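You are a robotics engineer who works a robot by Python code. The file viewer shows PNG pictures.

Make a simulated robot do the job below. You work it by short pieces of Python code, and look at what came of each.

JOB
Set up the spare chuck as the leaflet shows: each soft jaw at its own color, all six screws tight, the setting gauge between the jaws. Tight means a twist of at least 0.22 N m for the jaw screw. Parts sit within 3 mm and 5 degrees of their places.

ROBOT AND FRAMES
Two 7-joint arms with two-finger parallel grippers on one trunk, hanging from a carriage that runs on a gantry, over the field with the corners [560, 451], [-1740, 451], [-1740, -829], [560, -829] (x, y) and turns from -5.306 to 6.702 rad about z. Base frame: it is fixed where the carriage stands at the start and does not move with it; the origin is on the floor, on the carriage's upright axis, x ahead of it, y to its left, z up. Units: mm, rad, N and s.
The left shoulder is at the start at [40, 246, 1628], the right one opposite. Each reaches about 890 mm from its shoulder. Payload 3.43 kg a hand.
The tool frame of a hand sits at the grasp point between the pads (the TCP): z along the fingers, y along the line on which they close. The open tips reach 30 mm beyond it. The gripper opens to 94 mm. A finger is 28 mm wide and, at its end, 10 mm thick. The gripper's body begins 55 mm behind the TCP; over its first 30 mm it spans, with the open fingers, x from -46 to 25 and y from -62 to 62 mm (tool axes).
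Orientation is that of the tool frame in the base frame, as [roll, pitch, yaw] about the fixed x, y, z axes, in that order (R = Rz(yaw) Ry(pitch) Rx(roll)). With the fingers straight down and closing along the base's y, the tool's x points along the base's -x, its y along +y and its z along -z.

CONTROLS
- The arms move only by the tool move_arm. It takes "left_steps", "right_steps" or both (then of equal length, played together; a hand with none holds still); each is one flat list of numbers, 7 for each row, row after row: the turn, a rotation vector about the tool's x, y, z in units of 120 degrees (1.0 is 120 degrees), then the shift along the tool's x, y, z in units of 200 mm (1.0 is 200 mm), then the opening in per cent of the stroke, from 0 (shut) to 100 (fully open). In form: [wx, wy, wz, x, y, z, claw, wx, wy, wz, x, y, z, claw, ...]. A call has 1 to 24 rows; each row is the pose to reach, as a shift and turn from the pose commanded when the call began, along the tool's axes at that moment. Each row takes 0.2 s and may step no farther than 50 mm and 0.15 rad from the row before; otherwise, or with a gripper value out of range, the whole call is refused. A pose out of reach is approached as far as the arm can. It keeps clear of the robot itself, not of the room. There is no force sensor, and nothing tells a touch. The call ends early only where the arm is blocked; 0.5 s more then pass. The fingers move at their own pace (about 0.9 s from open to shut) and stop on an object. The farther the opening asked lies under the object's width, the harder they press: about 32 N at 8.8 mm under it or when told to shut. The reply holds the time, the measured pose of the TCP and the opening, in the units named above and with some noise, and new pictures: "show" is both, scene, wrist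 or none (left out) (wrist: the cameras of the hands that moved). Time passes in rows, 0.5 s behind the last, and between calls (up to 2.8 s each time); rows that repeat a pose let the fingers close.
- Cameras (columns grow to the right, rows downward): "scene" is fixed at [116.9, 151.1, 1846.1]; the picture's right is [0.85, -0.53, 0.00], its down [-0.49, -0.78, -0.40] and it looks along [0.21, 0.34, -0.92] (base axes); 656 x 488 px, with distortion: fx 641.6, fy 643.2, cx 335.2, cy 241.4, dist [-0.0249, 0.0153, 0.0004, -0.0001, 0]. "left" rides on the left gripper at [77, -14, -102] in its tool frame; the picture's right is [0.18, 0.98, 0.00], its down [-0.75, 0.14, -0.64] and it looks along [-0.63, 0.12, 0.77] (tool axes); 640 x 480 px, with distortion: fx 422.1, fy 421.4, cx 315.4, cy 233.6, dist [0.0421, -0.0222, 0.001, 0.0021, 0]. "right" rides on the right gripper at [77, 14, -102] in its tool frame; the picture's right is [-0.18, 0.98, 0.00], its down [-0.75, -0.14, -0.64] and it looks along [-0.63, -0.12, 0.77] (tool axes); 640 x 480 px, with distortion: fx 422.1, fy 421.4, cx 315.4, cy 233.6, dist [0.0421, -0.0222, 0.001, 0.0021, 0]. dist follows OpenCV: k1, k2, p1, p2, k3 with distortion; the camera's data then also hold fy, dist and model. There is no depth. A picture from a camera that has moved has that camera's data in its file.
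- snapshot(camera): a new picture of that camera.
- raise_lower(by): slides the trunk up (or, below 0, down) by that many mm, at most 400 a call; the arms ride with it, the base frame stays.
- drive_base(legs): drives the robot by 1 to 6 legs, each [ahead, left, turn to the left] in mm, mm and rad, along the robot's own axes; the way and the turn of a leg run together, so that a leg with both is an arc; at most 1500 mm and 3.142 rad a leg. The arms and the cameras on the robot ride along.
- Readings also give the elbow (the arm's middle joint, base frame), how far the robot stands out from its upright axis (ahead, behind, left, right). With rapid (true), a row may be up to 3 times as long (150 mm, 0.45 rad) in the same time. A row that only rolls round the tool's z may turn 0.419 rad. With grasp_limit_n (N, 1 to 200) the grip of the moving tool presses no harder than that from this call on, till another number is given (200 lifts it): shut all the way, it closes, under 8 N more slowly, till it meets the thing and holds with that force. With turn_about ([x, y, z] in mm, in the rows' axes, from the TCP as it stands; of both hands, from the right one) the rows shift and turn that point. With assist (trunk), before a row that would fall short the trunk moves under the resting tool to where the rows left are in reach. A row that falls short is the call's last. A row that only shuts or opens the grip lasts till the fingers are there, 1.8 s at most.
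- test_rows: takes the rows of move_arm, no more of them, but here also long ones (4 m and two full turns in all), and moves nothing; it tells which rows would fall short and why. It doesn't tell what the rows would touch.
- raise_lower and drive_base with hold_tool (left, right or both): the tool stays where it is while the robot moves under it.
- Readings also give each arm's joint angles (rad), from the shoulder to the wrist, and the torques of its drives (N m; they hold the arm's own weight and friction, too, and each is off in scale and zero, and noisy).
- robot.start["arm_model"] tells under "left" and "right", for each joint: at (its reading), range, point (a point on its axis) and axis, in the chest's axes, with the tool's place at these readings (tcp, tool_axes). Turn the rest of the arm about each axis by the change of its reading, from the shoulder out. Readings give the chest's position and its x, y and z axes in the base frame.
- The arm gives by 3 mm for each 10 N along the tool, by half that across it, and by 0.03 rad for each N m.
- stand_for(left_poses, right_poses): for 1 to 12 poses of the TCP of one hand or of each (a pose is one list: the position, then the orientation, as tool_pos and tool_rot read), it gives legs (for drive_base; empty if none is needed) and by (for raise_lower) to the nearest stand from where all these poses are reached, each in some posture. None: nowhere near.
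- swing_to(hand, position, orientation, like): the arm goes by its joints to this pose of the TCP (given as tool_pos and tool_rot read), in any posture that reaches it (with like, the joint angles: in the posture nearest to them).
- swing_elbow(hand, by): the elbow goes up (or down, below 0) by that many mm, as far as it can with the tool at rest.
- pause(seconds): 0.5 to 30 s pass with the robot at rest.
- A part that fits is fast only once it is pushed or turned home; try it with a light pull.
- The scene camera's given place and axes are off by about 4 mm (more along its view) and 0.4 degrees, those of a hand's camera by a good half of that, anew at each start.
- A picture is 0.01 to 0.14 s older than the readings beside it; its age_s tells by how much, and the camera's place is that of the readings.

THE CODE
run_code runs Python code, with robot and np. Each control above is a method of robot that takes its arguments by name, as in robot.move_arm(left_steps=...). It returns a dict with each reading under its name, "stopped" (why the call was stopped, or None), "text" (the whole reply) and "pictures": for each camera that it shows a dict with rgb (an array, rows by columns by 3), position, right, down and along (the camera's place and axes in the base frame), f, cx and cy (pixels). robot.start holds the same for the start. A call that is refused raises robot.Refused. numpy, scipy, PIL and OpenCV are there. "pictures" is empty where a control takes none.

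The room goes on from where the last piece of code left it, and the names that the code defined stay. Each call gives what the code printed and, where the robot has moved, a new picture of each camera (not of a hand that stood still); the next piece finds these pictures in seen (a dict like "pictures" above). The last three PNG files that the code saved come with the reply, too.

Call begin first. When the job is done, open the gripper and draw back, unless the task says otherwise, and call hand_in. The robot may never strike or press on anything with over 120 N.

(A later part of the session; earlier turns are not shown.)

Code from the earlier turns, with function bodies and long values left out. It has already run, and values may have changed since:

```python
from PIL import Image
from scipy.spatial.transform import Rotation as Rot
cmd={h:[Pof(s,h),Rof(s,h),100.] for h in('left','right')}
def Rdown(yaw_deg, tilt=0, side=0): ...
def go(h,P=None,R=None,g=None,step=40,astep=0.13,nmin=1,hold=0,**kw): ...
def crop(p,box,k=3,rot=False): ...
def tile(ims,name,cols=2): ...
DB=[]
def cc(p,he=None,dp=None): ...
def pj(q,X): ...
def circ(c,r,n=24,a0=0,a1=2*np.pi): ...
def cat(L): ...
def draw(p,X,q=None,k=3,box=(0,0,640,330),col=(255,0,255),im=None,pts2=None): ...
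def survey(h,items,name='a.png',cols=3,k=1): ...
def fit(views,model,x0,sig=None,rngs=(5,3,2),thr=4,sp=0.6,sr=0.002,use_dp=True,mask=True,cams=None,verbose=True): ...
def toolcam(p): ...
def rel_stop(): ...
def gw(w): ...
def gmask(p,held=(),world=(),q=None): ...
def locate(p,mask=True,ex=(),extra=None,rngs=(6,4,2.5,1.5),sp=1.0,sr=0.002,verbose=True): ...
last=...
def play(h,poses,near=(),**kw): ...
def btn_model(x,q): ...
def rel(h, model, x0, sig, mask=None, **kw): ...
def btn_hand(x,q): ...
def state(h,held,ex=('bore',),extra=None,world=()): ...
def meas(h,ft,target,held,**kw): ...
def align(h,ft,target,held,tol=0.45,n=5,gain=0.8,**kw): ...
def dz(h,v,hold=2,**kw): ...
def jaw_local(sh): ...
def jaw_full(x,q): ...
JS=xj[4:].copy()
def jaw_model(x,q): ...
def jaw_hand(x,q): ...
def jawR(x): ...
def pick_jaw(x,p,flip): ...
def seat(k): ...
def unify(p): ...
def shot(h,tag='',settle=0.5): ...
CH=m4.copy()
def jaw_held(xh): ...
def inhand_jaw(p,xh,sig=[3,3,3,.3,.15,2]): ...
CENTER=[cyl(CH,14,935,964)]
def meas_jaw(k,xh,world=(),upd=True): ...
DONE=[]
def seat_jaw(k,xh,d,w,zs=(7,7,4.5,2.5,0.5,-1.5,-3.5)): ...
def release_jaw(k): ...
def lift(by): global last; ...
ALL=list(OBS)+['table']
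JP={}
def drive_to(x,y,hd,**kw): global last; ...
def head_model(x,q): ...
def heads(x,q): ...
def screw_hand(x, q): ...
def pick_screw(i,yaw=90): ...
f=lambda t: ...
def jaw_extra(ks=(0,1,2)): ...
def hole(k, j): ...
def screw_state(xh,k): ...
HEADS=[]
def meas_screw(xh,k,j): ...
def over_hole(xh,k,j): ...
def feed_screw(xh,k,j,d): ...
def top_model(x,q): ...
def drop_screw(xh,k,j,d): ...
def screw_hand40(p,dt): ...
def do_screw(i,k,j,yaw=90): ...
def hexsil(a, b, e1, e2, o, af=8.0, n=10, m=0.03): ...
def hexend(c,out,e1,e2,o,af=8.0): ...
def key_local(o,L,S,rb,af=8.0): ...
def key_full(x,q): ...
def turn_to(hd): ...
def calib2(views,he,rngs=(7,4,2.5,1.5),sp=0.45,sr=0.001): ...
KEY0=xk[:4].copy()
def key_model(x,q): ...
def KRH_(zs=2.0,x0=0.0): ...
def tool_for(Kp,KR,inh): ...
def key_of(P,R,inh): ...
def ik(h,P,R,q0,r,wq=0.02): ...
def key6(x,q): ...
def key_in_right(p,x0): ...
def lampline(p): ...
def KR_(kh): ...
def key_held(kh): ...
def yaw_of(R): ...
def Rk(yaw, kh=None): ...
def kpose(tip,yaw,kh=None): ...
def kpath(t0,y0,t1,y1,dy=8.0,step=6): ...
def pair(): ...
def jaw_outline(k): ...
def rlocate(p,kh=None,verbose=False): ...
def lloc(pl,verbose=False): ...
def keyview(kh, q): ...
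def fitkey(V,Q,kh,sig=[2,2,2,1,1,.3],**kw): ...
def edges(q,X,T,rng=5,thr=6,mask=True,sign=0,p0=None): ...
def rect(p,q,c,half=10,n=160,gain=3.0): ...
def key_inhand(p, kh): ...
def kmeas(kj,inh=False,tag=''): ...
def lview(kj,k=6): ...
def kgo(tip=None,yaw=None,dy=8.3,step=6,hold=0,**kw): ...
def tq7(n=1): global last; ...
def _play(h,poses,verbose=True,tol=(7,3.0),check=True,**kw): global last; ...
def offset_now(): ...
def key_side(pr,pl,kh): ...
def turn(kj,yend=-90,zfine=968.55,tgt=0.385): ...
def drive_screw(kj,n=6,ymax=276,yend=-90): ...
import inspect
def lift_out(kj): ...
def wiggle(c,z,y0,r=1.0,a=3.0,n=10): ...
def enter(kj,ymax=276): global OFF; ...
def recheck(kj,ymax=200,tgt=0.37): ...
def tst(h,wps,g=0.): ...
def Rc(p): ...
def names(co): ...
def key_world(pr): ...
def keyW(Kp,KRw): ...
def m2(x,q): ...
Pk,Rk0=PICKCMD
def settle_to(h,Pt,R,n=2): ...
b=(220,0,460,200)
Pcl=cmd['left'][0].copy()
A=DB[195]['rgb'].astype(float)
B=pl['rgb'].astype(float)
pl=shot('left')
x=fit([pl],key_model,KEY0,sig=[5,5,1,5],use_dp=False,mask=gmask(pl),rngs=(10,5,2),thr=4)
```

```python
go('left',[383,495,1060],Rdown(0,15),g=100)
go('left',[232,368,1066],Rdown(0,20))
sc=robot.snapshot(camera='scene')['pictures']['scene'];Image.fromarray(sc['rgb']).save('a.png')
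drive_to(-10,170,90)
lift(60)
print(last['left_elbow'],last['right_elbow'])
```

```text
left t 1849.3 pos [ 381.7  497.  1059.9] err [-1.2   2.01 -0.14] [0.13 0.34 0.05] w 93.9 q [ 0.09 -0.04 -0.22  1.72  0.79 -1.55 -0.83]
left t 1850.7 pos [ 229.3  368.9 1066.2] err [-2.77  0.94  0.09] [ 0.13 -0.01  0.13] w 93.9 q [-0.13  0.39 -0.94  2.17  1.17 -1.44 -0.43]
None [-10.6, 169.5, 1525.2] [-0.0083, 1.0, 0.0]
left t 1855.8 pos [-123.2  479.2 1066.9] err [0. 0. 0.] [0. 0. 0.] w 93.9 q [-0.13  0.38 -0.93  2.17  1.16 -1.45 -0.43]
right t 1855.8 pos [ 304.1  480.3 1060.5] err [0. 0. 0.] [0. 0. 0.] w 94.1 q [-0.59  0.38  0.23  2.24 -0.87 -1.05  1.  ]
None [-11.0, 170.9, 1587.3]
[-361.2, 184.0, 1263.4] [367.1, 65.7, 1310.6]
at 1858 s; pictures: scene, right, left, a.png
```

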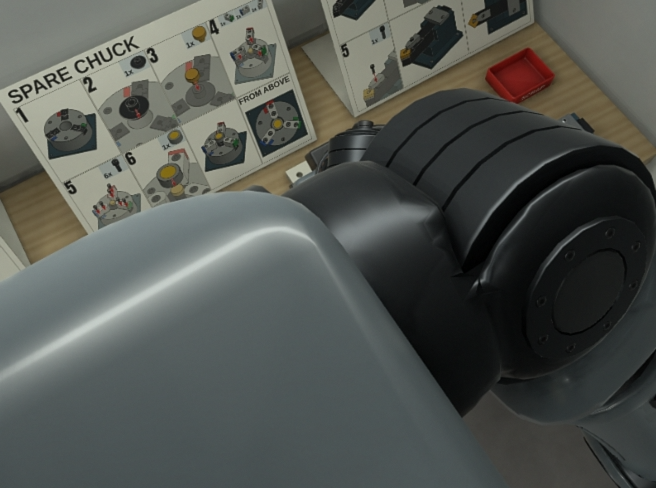

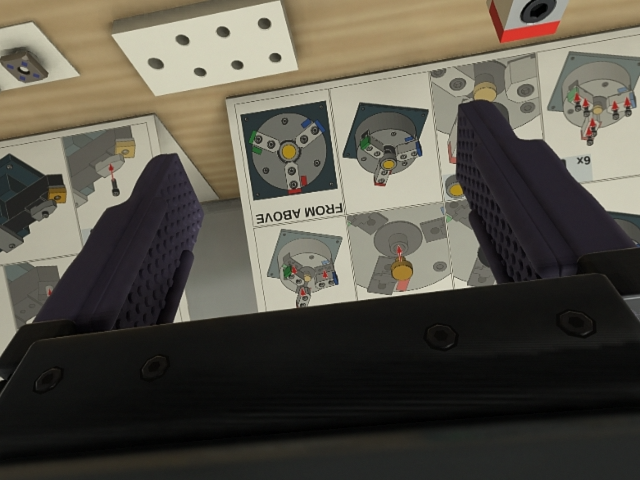

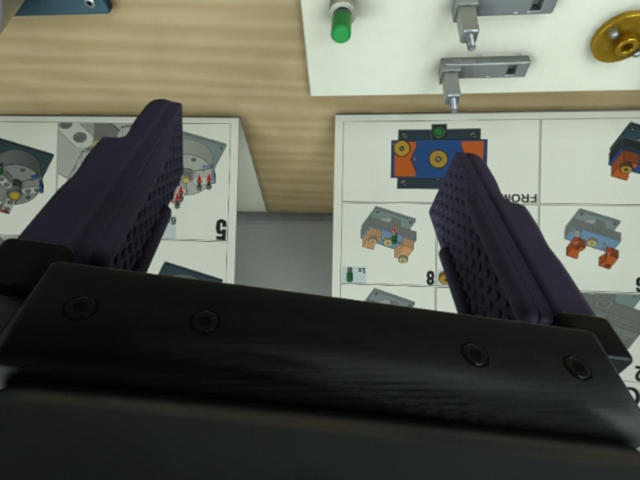

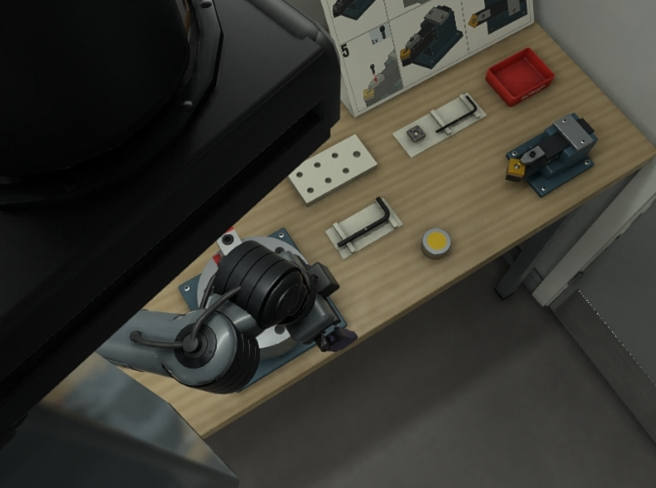

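```python
print(CH,DONE,[np.array(x).mean(0) for x in CENTER],JP)
go('right',[270,590,1090],Rdown(90,20),hold=2)
p=shot('right');crop(p,(180,0,500,260),5,True).save('a.png')
```

```text
[180.23 475.83 934.54  -0.1    1.  ] ['hole2', 'hole1', 'hole0'] [array([180.23, 475.83, 949.5 ]), array([232.14, 445.74, 955.29]), array([128.21, 445.92, 955.51]), array([180.33, 535.83, 955.51])] {0: array([180.61, 537.52, 973.  ,  89.33]), 1: array([127.11, 445.11, 973.  , 210.25]), 2: array([233.55, 445.49, 973.  , 329.41])}
right t 1858.9 pos [ 272.8  592.4 1090.2] err [2.73 2.48 0.2 ] [ 0.17 -0.28  0.01] w 94.1 q [-0.14  0.3   0.07  1.88 -1.   -1.23  1.06]
at 1859 s; pictures: scene, right, a.png
```

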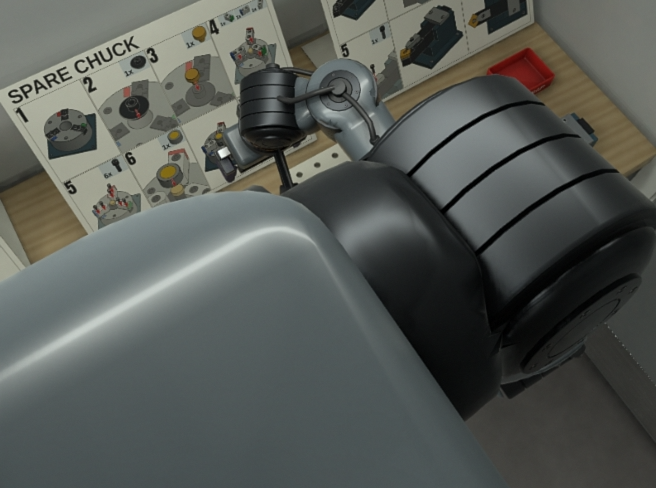

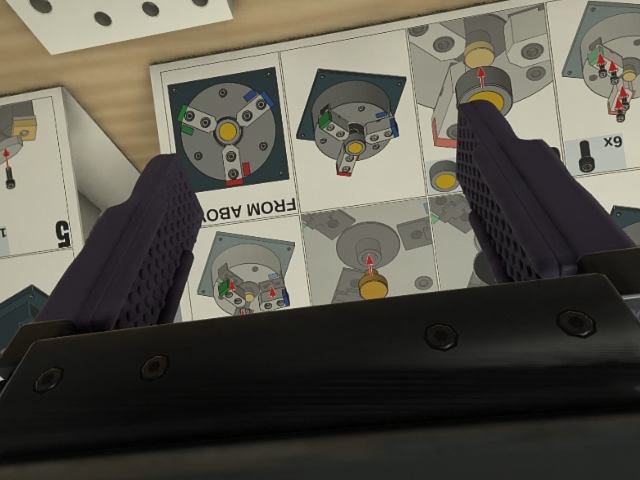

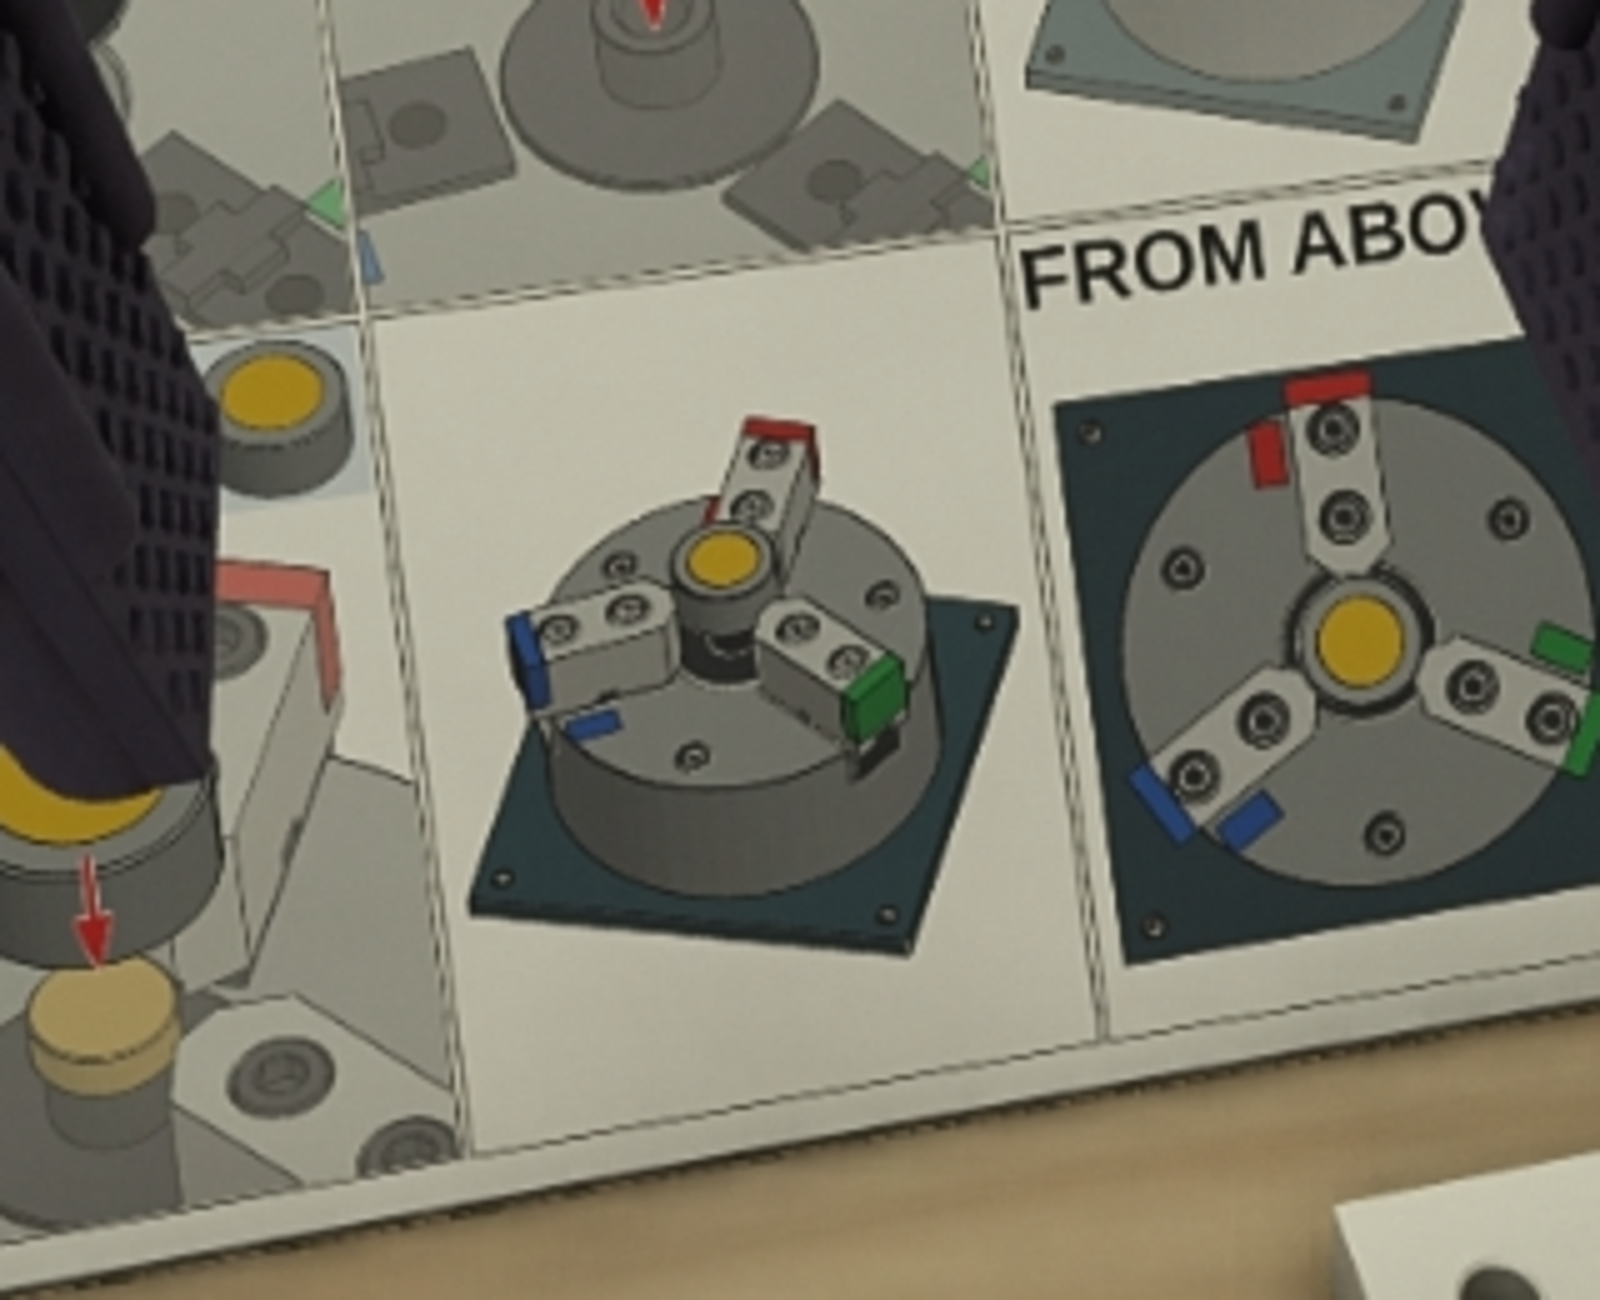

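```python
go('right',[300,490,1080],Rdown(90,15))
G0=np.array([476.8,414.5,875.7])
i0=len(DB)
go('right',[460,420,1020],Rdown(90,5))
survey('right',[(G0,90,5,190),(G0,45,10,190),(G0,130,0,190),(G0,90,25,200)],cols=2)
GV=DB[i0:]
def gauge_model(x,q):
    # x: cx,cy,top,R,height,ryellow
    a=np.arctan2(*(q['position'][:2]-x[:2])[::-1])
    out=[circ([x[0],x[1],x[2]],x[5],32),circ([x[0],x[1],x[2]-0.5],x[3]-0.3,20,a+np.pi/2+.3,a+1.5*np.pi-.3),circ([x[0],x[1],x[2]-x[4]+0.5],x[3]-0.3,20,a-1.1,a+1.1)]
    D=np.linalg.norm(q['position'][:2]-x[:2]);b=np.arccos(min(.99,x[3]/D))
    for sg in(-1,1):
        z=np.linspace(x[2]-x[4]+4,x[2]-4,8);out.append((np.c_[np.full(8,x[0]+x[3]*np.cos(a+sg*b)),np.full(8,x[1]+x[3]*np.sin(a+sg*b)),z],np.tile([0,0,1.],(8,1))))
    return cat(out)
xg=fit(GV,gauge_model,[*G0,22.7,25.5,16],sig=[5,5,3,2,3,2],rngs=(6,3,2))
ims=[]
for p,q in zip(GV,fit.cams):
    u=pj(q,xg[:3])[0].astype(int);ims.append(draw(p,gauge_model(xg,q)[0],q=q,k=5,box=(u[0]-75,u[1]-95,u[0]+75,u[1]+65)))
tile(ims,'a.png',2)
```

```text
right t 1860.5 pos [ 302.6  493.2 1081.6] err [2.63 3.25 1.72] [ 0.11 -0.12  0.02] w 94.1 q [-0.36  0.23  0.28  2.03 -1.27 -1.21  1.16]
right t 1862.6 pos [ 459.8  420.3 1020.2] err [-0.21  0.28  0.21] [ 0.16 -0.35  0.07] w 94.1 q [-0.48  0.53  0.42  1.71 -1.22 -0.88  1.02]
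right t 1863.7 pos [477.9 398.8 942.1] err [ 0.91 -0.68  0.64] [ 0.16 -0.18  0.2 ] w 94.1 q [-0.49  0.52  0.31  1.48 -0.88 -0.76  0.7 ]
  -> 553
right t 1866.0 pos [463.2 399.7 940.4] err [ 0.81 -0.1   0.51] [ 0.2  -0.05  0.05] w 94.1 q [-0.51  0.26  0.42  1.58 -0.58 -0.95  1.07]
  -> 554
right t 1869.2 pos [482.8 407.2 943.5] err [ 0.   -0.3   1.14] [ 0.01 -0.03  0.16] w 94.1 q [-0.4   0.72  0.07  1.41 -0.95 -0.68  0.27]
  -> 555
right t 1871.6 pos [476.5 371.6 940.1] err [0.24 1.42 1.77] [ 0.1  -0.3  -0.04] w 94.1 q [-0.72  0.41  0.37  1.55 -0.53 -0.37  0.43]
  -> 556
fit n 301 med 0.12 x [476.38 414.05 876.52  23.33  26.29  15.86]
at 1872 s; pictures: scene, right, a.png
```

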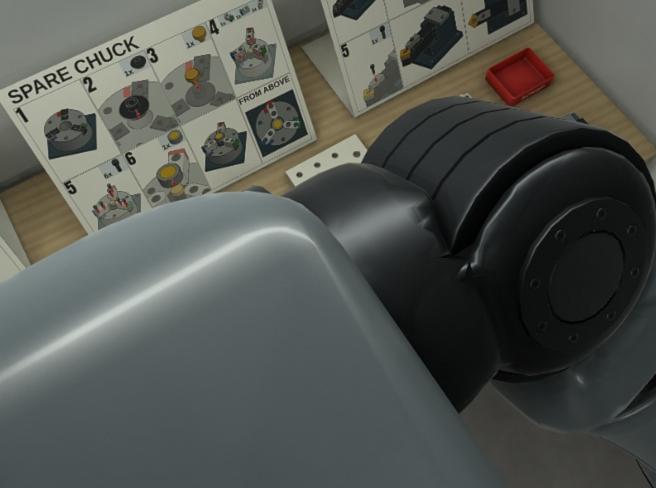

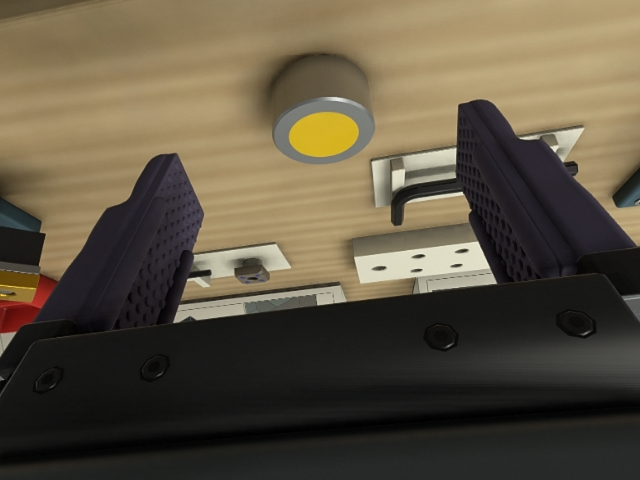

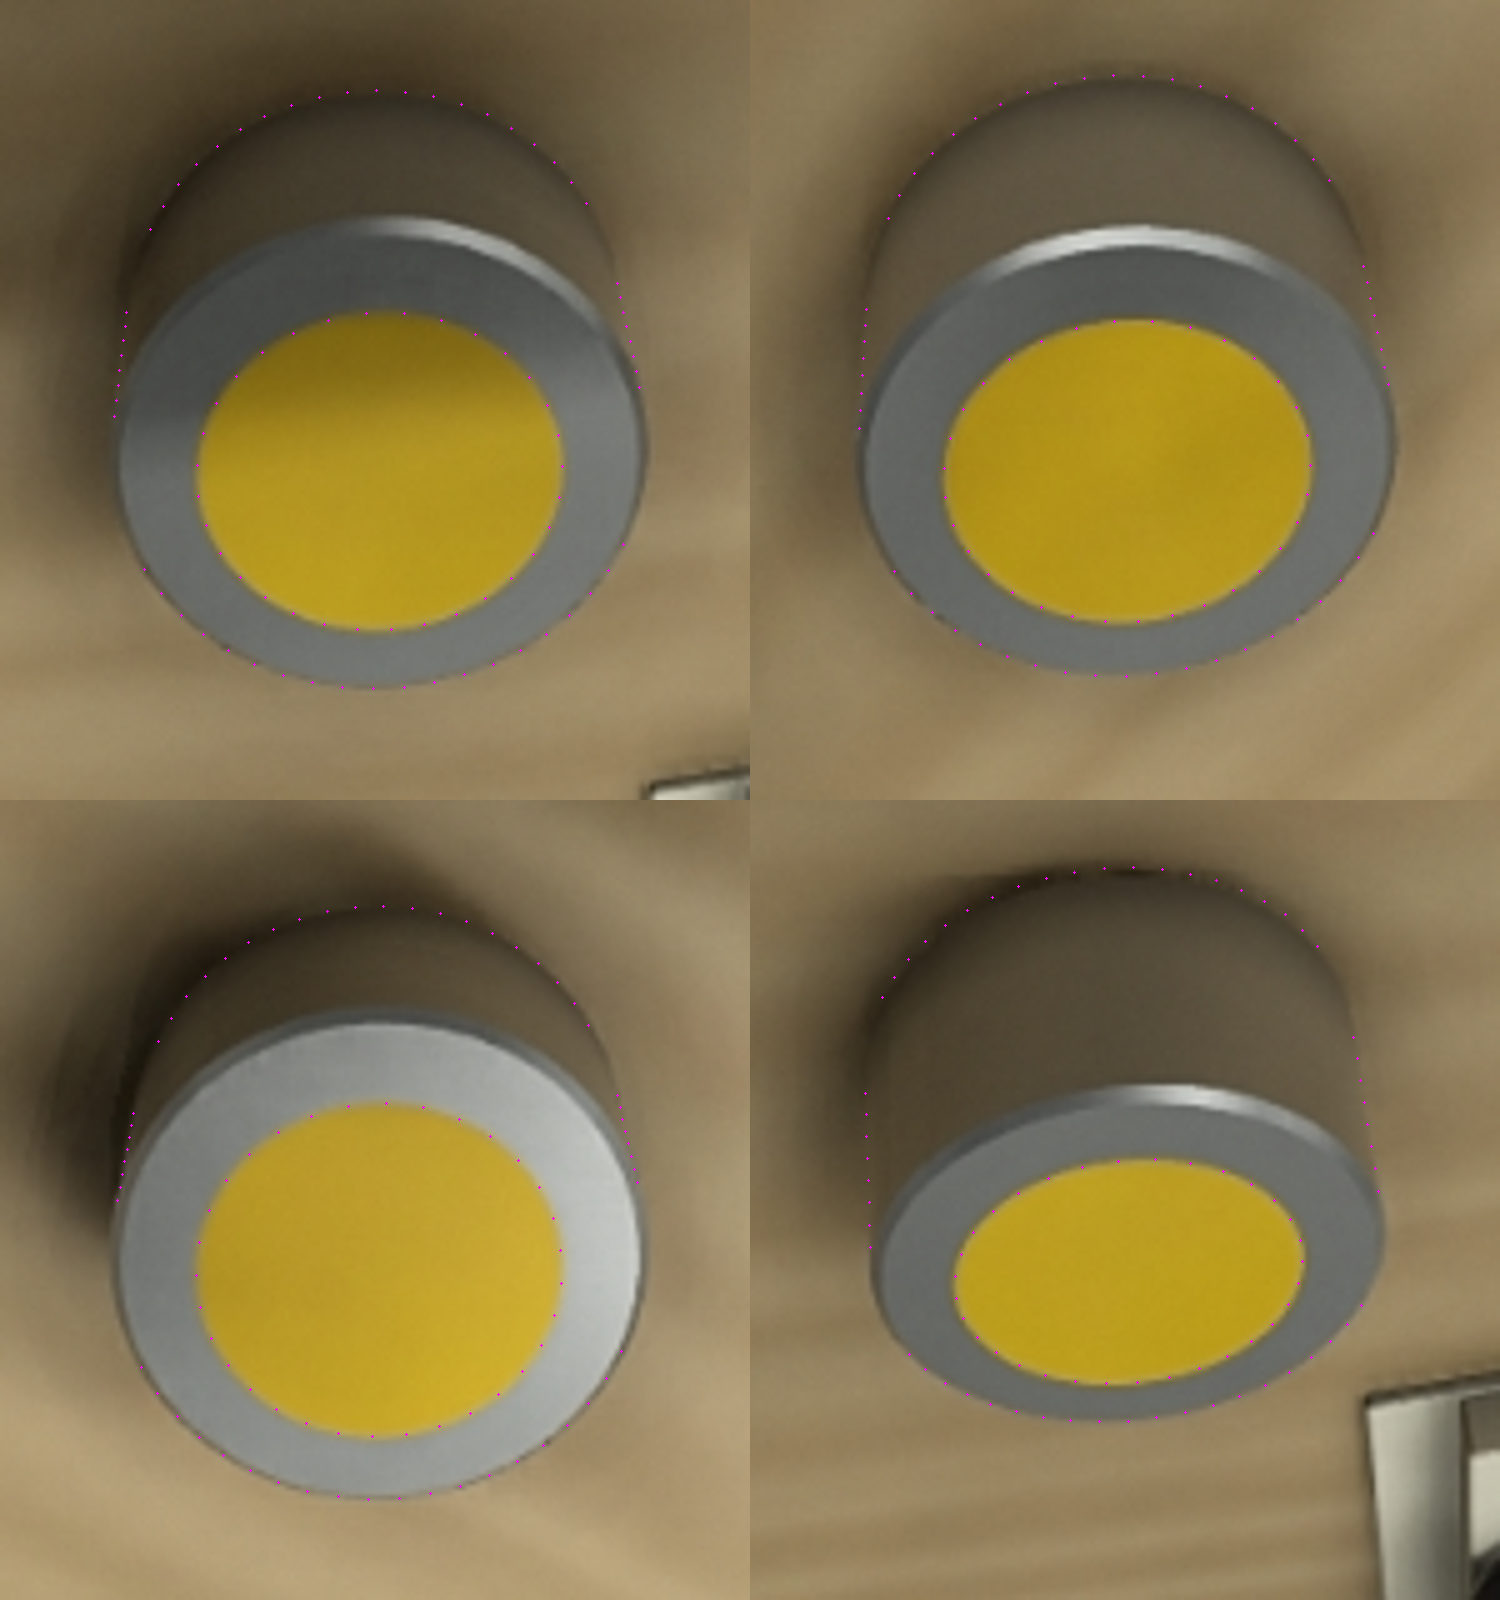

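```python
XG=xg.copy()
go('right',[470,400,1050],Rdown(90,10))
go('right',[200,450,1060],Rdown(90,10))
i0=len(DB);C0=np.r_[CH[:2],970]
survey('right',[(C0,90,0,200),(C0,150,0,200),(C0,210,0,200),(C0,150,0,220),(C0,90,0,220),(C0,30,0,200),(C0,-30,0,200)],cols=3)
JV=DB[i0:]
```

```text
right t 1873.3 pos [ 467.4  398.5 1050. ] err [-2.69 -1.6   0.05] [-0.03 -0.27 -0.29] w 94.1 q [-0.67  0.57  0.49  1.87 -1.14 -0.75  1.05]
right t 1875.2 pos [ 198.9  451.5 1059.4] err [-1.18  1.6  -0.66] [-0.15 -0.44 -0.32] w 94.1 q [-0.39  0.31 -0.12  2.07 -1.03 -1.35  1.3 ]
right t 1876.1 pos [ 180.   462.9 1045.3] err [ 0.32  0.88 -0.25] [ 0.25 -0.16 -0.19] w 94.1 q [-0.3  -0.1   0.13  1.91 -1.19 -1.63  1.04]
  -> 557
right t 1878.9 pos [ 191.8  468.1 1044.7] err [-0.08 -0.32 -0.85] [ 0.15 -0.21  0.26] w 94.1 q [-0.28 -0.12  0.18  1.9  -1.18 -1.64 -0.07]
  -> 558
right t 1881.5 pos [ 193.3  482.6 1045.8] err [0.86 0.42 0.26] [-0.03  0.02  0.02] w 94.1 q [-0.23 -0.13  0.21  1.85 -1.24 -1.65 -1.08]
  -> 559
right t 1884.2 pos [ 198.9  462.3 1062. ] err [-0.18 -0.4  -1.35] [0.08 0.02 0.15] w 94.1 q [-0.36 -0.13  0.15  2.01 -0.83 -1.66 -0.4 ]
  -> 560
right t 1887.0 pos [ 177.9  452.7 1062.6] err [-0.35 -0.32 -0.76] [ 0.02 -0.1  -0.07] w 94.1 q [-0.43  0.01 -0.08  2.05 -0.38 -1.63  0.47]
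  -> 561
right t 1889.6 pos [ 167.8  469.8 1042.6] err [-0.24  0.39 -2.95] [-0.11 -0.09 -0.12] w 94.1 q [-0.36  0.1  -0.26  1.96  0.08 -1.59  1.25]
  -> 562
right t 1892.3 pos [ 169.3  482.9 1045.2] err [ 0.65 -0.25 -0.35] [ 0.1  -0.06 -0.17] w 94.1 q [-0.28  0.14 -0.38  1.92  0.56 -1.6   1.95]
  -> 563
at 1893 s; pictures: scene, right, a.png
```

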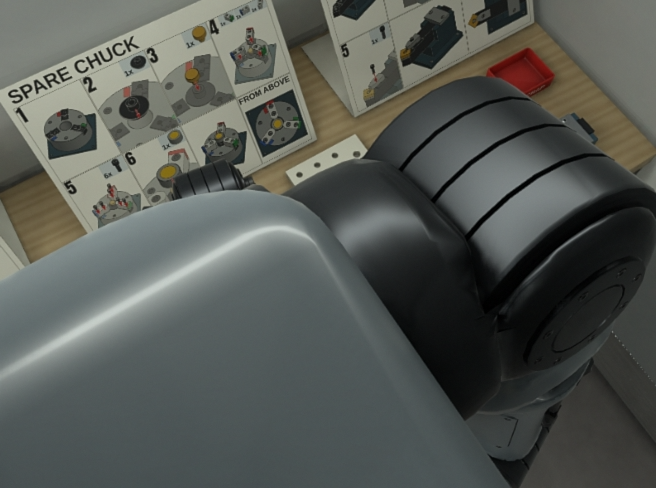

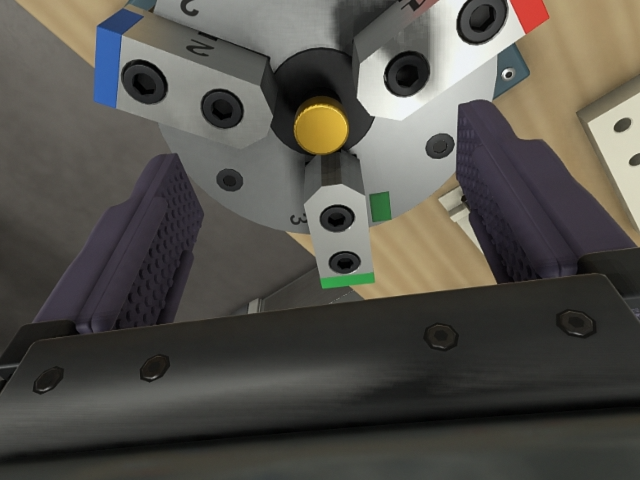

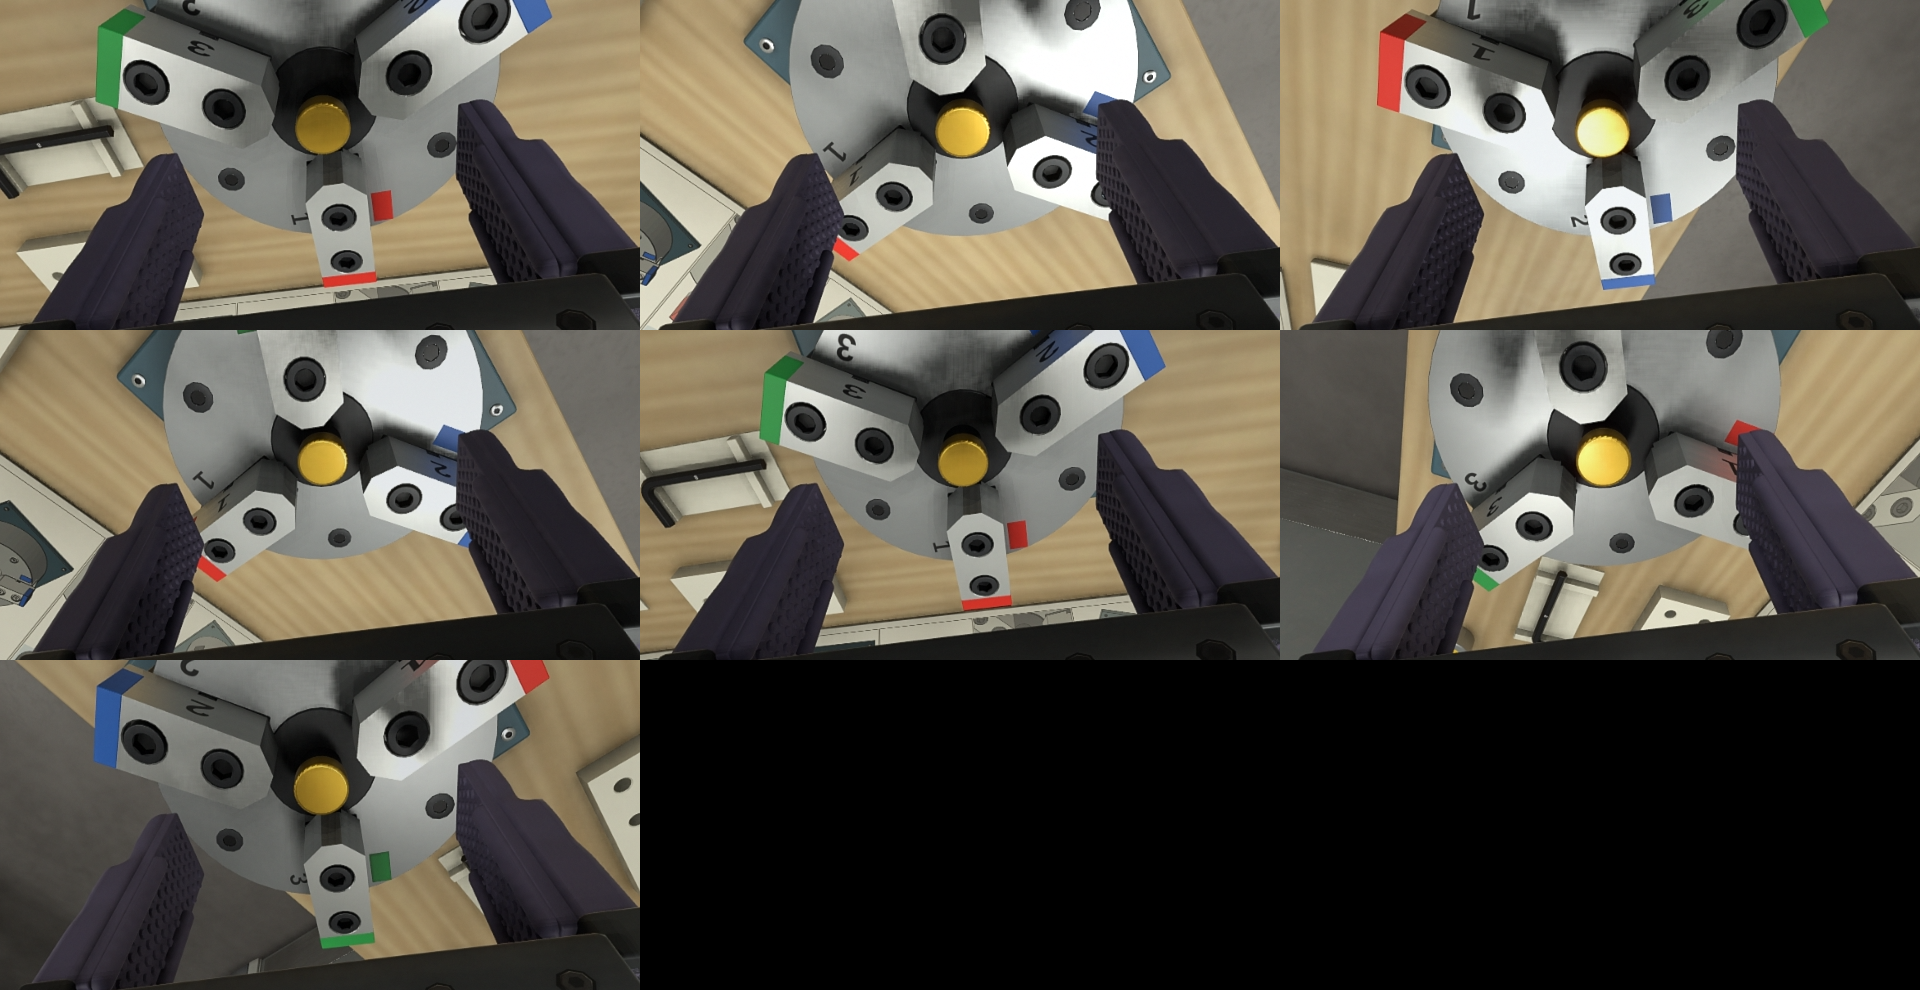

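```python
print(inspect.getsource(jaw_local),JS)
Q=[]
for p in JV:
    M=gmask(p,[],CENTER+HEADS);Q.append(locate(p,M,ex=('bore',)+tuple(DONE)))
JP2={}
for k in range(3):
    JP2[k]=fit(JV,jaw_model,JP[k],sig=[2,2,1,2],cams=Q,rngs=(3,2,1.5))
    a=np.radians(90+120*k+CH[3]);d=JP2[k][:2]-CH[:2];print(k,'radial',d@[np.cos(a),np.sin(a)],'tang',d@[-np.sin(a),np.cos(a)],'was',JP[k])
def nose_model(x,q):
    out=[]
    for k in range(3):
        a=np.radians(JP2[k][3]);e=np.array([np.cos(a),np.sin(a),0]);t=np.array([-e[1],e[0],0]);r0=(JP2[k][:2]-CH[:2])@t[:2]
        s_=np.linspace(-3.5,3.5,6)+r0;out.append((np.r_[CH[:2],JP2[k][2]]+x[k]*e+s_[:,None]*t,np.tile(t,(6,1))))
    return cat(out)
xn=fit(JV,nose_model,[23.8]*3,cams=Q,rngs=(2,1.5))
xb=fit(JV,btn_model,[*CH[:2],963,12,8],sig=[2,2,2,2,2],cams=Q,rngs=(3,2))
ims=[]
for p,q in zip(JV,Q):
    u=pj(q,C0)[0].astype(int);X=np.vstack([nose_model(xn,q)[0]]+[jaw_model(JP2[k],q)[0] for k in range(3)]);ims.append(draw(p,X,q=q,k=4,box=(u[0]-80,u[1]-65,u[0]+80,u[1]+75)))
tile(ims[:6],'a.png',3)
```

```text
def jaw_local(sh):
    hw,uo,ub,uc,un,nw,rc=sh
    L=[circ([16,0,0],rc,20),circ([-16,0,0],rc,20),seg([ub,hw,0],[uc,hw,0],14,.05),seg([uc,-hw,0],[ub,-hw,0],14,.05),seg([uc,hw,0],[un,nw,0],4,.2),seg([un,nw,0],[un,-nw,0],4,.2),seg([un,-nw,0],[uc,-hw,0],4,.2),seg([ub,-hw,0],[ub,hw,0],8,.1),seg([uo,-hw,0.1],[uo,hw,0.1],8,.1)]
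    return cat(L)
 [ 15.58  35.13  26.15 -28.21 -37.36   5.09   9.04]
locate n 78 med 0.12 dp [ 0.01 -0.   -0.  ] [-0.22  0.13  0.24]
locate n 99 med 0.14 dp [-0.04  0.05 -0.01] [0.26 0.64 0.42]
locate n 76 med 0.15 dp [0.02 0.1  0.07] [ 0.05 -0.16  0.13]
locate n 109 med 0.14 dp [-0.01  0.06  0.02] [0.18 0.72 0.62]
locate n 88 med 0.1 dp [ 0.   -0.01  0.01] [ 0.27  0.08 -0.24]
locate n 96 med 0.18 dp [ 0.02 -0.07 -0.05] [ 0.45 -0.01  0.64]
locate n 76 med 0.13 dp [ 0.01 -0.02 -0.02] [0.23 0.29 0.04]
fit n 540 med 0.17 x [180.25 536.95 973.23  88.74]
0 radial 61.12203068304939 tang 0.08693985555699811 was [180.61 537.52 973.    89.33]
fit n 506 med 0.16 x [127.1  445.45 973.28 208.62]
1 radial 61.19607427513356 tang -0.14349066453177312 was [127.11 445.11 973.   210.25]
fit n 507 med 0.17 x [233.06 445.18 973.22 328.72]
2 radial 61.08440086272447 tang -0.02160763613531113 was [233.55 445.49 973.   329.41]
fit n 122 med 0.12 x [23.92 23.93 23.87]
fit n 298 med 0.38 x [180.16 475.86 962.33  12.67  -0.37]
at 1893 s; pictures: a.png
```

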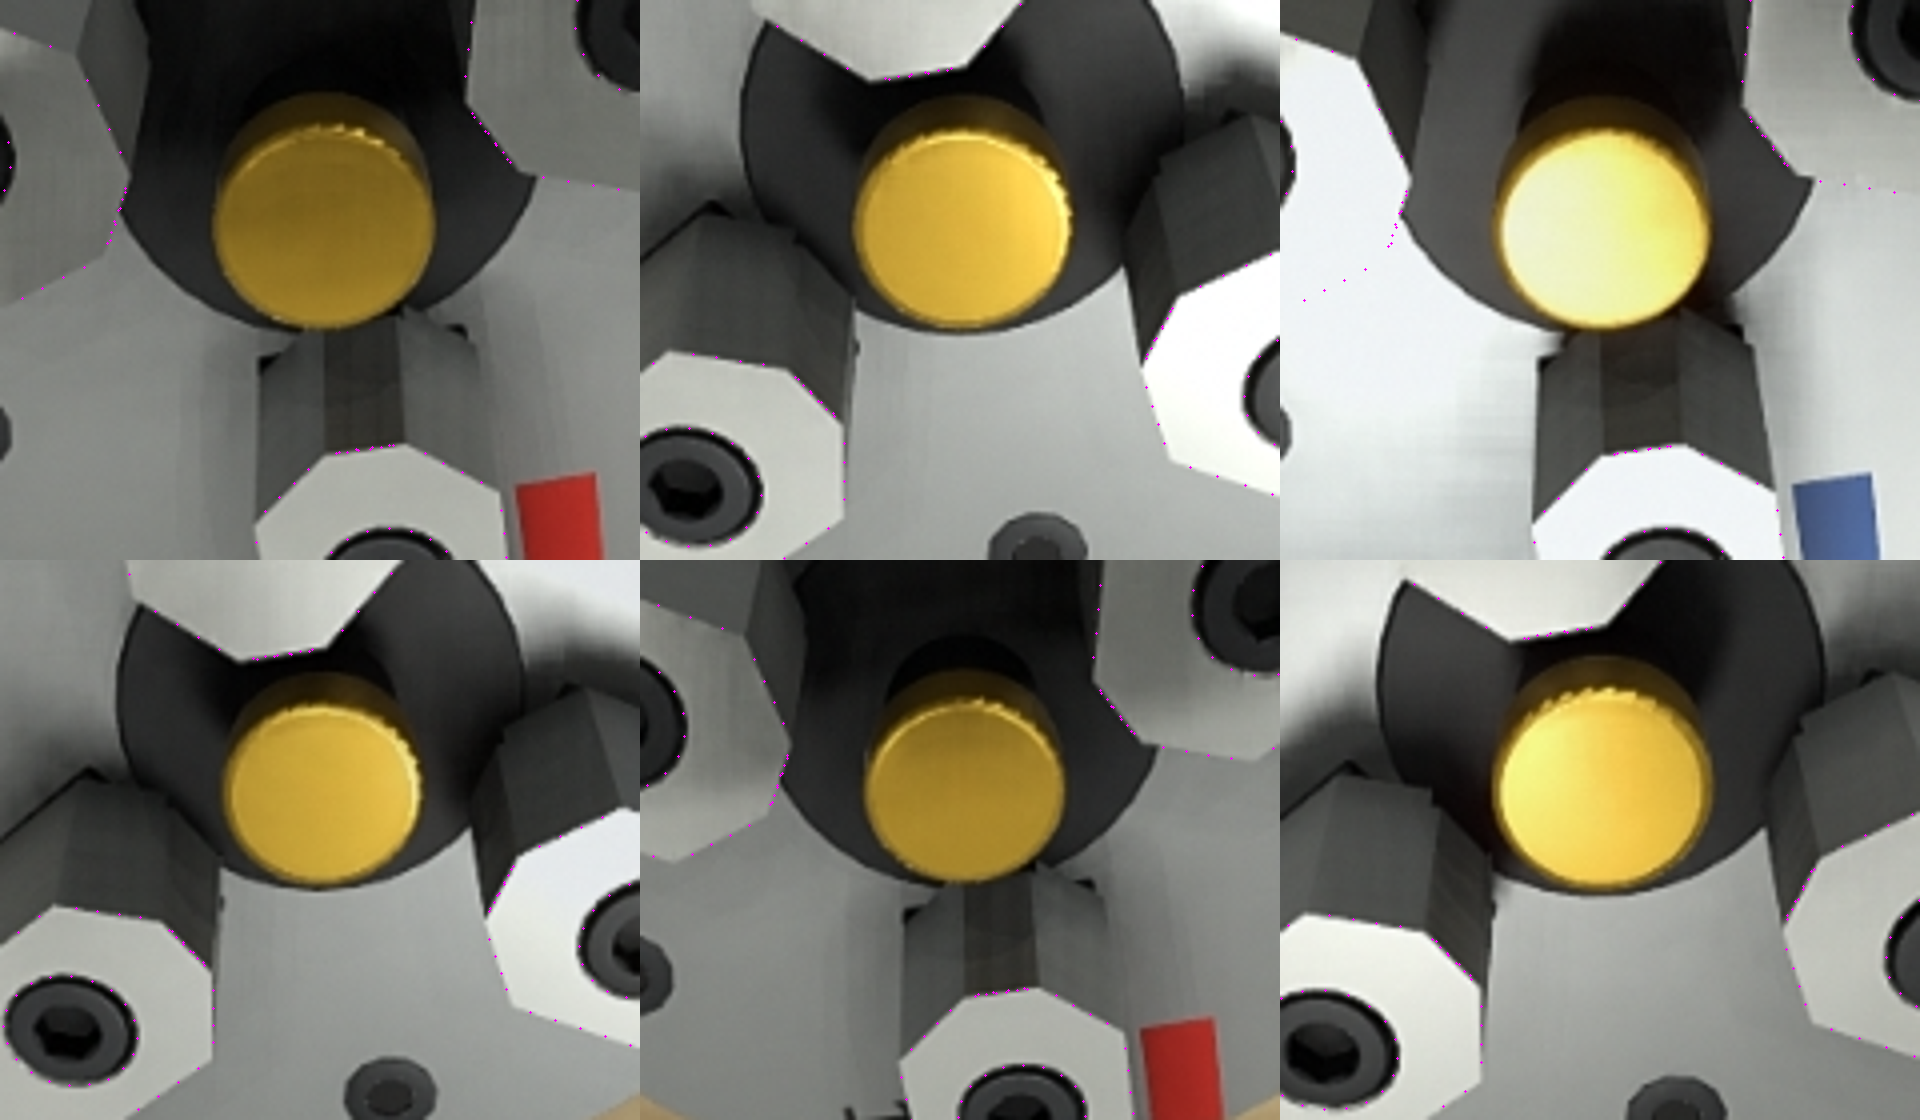

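```python
JP=JP2
go('right',[200,450,1060],Rdown(90,5))
go('right',[470,410,1040],Rdown(90,0))
go('right',[XG[0],XG[1],920],Rdown(90),g=gw(64),hold=2)
def gfix(y,q): return gauge_model(np.r_[y[:3],XG[3:]],q)
y,p=rel('right',gfix,XG[:3],[3,3,2],rngs=(6,3,2))
print('gauge top in tool',p['R'].T@(y-p['P']))
draw(p,gfix(y,cc(p))[0],k=4,box=(200,30,450,260)).save('a.png')
```

```text
right t 1896.7 pos [ 200.9  450.1 1059.3] err [ 0.81  0.1  -0.66] [-0.13 -0.25  0.11] w 94.1 q [-0.49  0.07 -0.06  2.08 -0.33 -1.5   0.43]
right t 1899.5 pos [ 469.8  410.8 1039.8] err [-0.25  0.75 -0.19] [0.04 0.33 0.24] w 94.1 q [-0.17 -0.17  0.78  1.84  0.29 -1.61 -1.09]
right t 1900.9 pos [477.  414.7 920.4] err [0.64 0.74 0.42] [-0.02 -0.14 -0.1 ] w 63.8 q [-0.03 -0.16  0.93  1.41  0.25 -1.25 -1.16]
fit n 84 med 0.1 x [476.25 414.27 877.39]
gauge top in tool [ 0.48  1.07 42.55]
at 1901 s; pictures: scene, right, a.png
```

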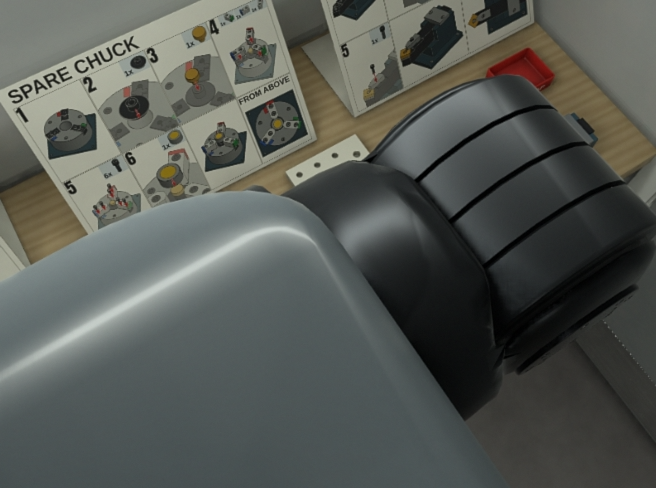

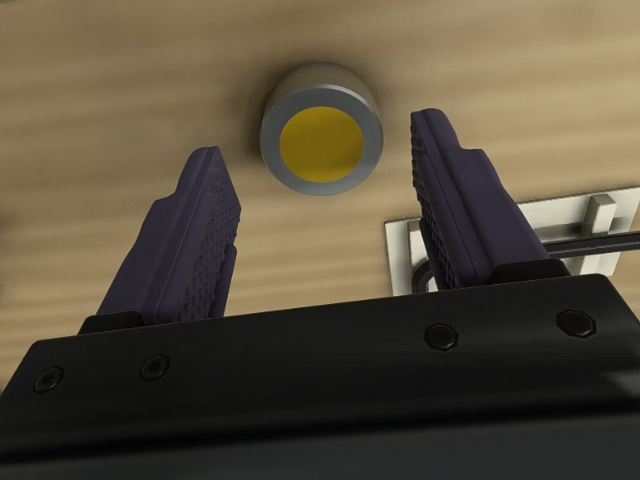

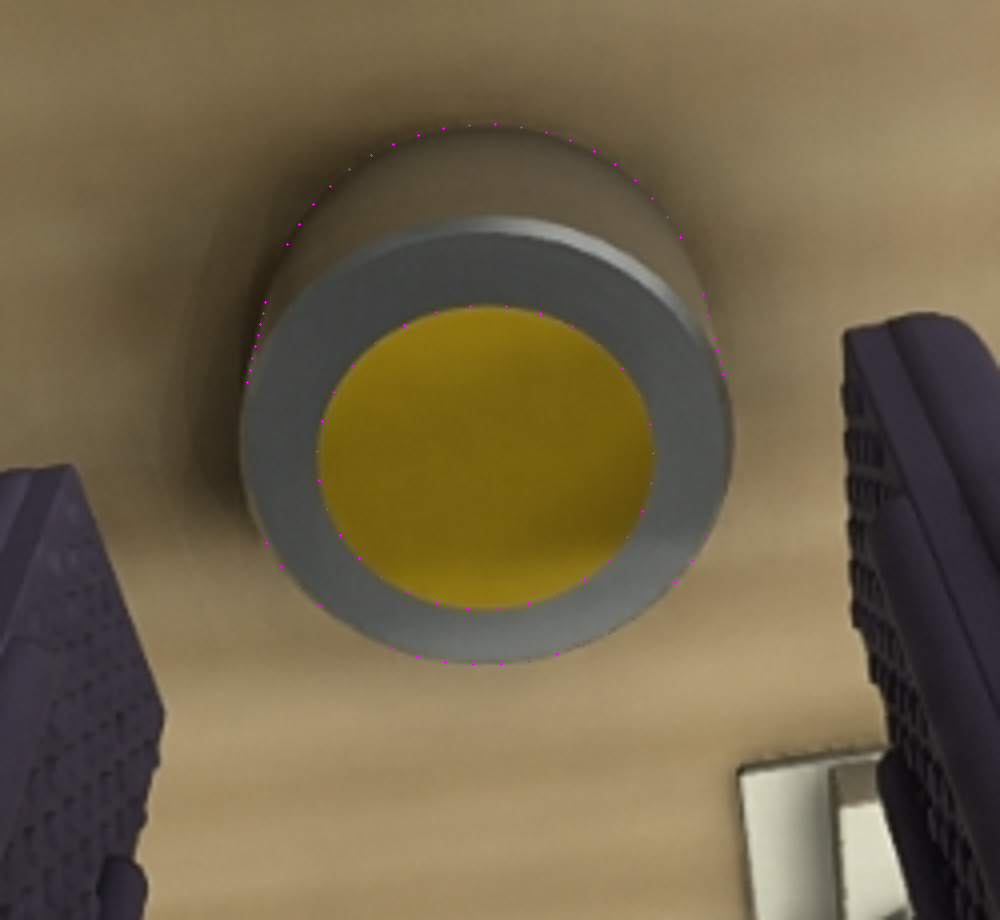

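```python
Pr_,Rr_,_=cmd['right']
go('right',Pr_+Rr_@[0.4,0.9,25.0],Rr_,hold=2,step=12,near=ALL)
y,p=rel('right',gfix,XG[:3],[3,3,2],rngs=(6,3,2))
gt=p['R'].T@(y-p['P']);print('gauge top in tool',gt,p['P'])
```

```text
right t 1902.0 pos [476.8 413.8 894.8] err [ 1.26  0.25 -0.18] [ 0.1 -0.2 -0.1] w 63.8 q [ 0.   -0.14  0.95  1.31  0.22 -1.18 -1.15]
fit n 78 med 0.15 x [476.96 413.42 876.82]
gauge top in tool [ 0.2   0.25 18.03] [477.16 413.59 894.85]
at 1902 s; pictures: scene, right
```

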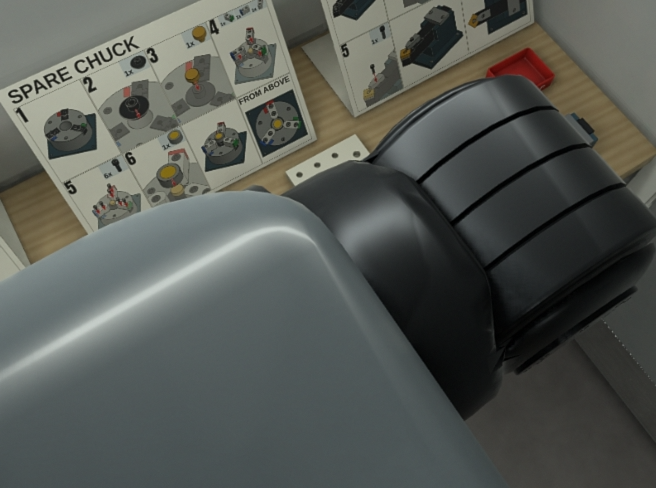

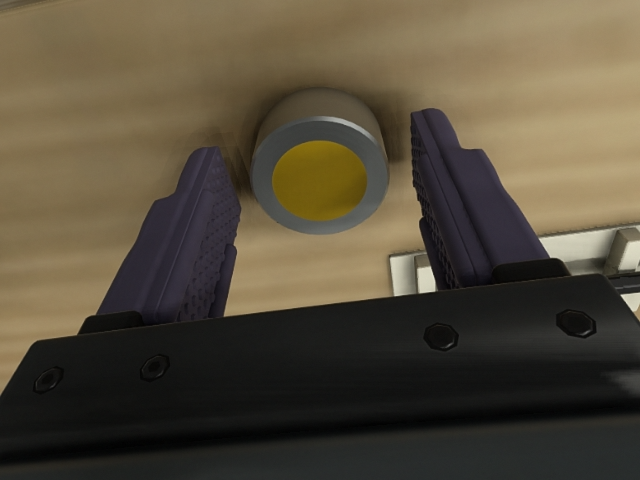

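```python
go('right',g=gw(52),hold=1,near=ALL)
go('right',g=0,hold=5,near=ALL)
y,p=rel('right',gfix,XG[:3],[3,3,2],rngs=(4,3,2));print('gauge top in tool',p['R'].T@(y-p['P']))
go('right',cmd['right'][0]+[0,0,15],hold=3,step=5,near=ALL)
def gtool(y,q):
    # gauge in the tool frame: y = top centre (3), tilt about x, y (deg)
    R=Rot.from_rotvec(np.radians([y[3],y[4],0])).as_matrix()@np.diag([1,-1,-1.])
    ql=dict(q);ql['position']=R.T@(q['position']-y[:3])
    X,T=gauge_model(np.r_[0,0,0,XG[3:]],ql);return X@R.T+y[:3],T@R.T
def gauge_inhand(p,y0,verbose=True):
    return fit([p],gtool,y0,sig=[1,.3,1,1.5,1.5],cams=[toolcam(p)],mask=gmask(p),rngs=(3,2,1.5),verbose=verbose)
p=shot('right');GH=gauge_inhand(p,[0.2,0,18,0,0])
draw(p,gtool(GH,toolcam(p))[0],q=toolcam(p),k=4,box=(200,60,450,260)).save('a.png')
```

```text
right t 1903.0 pos [476.4 413.7 894.7] err [ 0.86  0.15 -0.28] [ 0.1 -0.2 -0.1] w 51.8 q [-0.   -0.14  0.95  1.31  0.22 -1.18 -1.15]
right t 1904.8 pos [476.4 413.4 894.7] err [ 0.86 -0.15 -0.28] [ 0.1  -0.14 -0.1 ] w 46.0 q [ 0.   -0.14  0.95  1.31  0.22 -1.18 -1.15]
fit n 68 med 0.11 x [476.73 413.2  876.27]
gauge top in tool [ 0.06  0.07 18.51]
right t 1906.3 pos [474.4 413.4 910.3] err [-1.15 -0.16  0.32] [ 0.1  -0.14 -0.1 ] w 46.0 q [-0.02 -0.16  0.94  1.38  0.23 -1.23 -1.15]
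fit n 71 med 0.12 x [ 0.08  0.09 18.49  0.13 -0.01]
at 1907 s; pictures: scene, right, a.png
```

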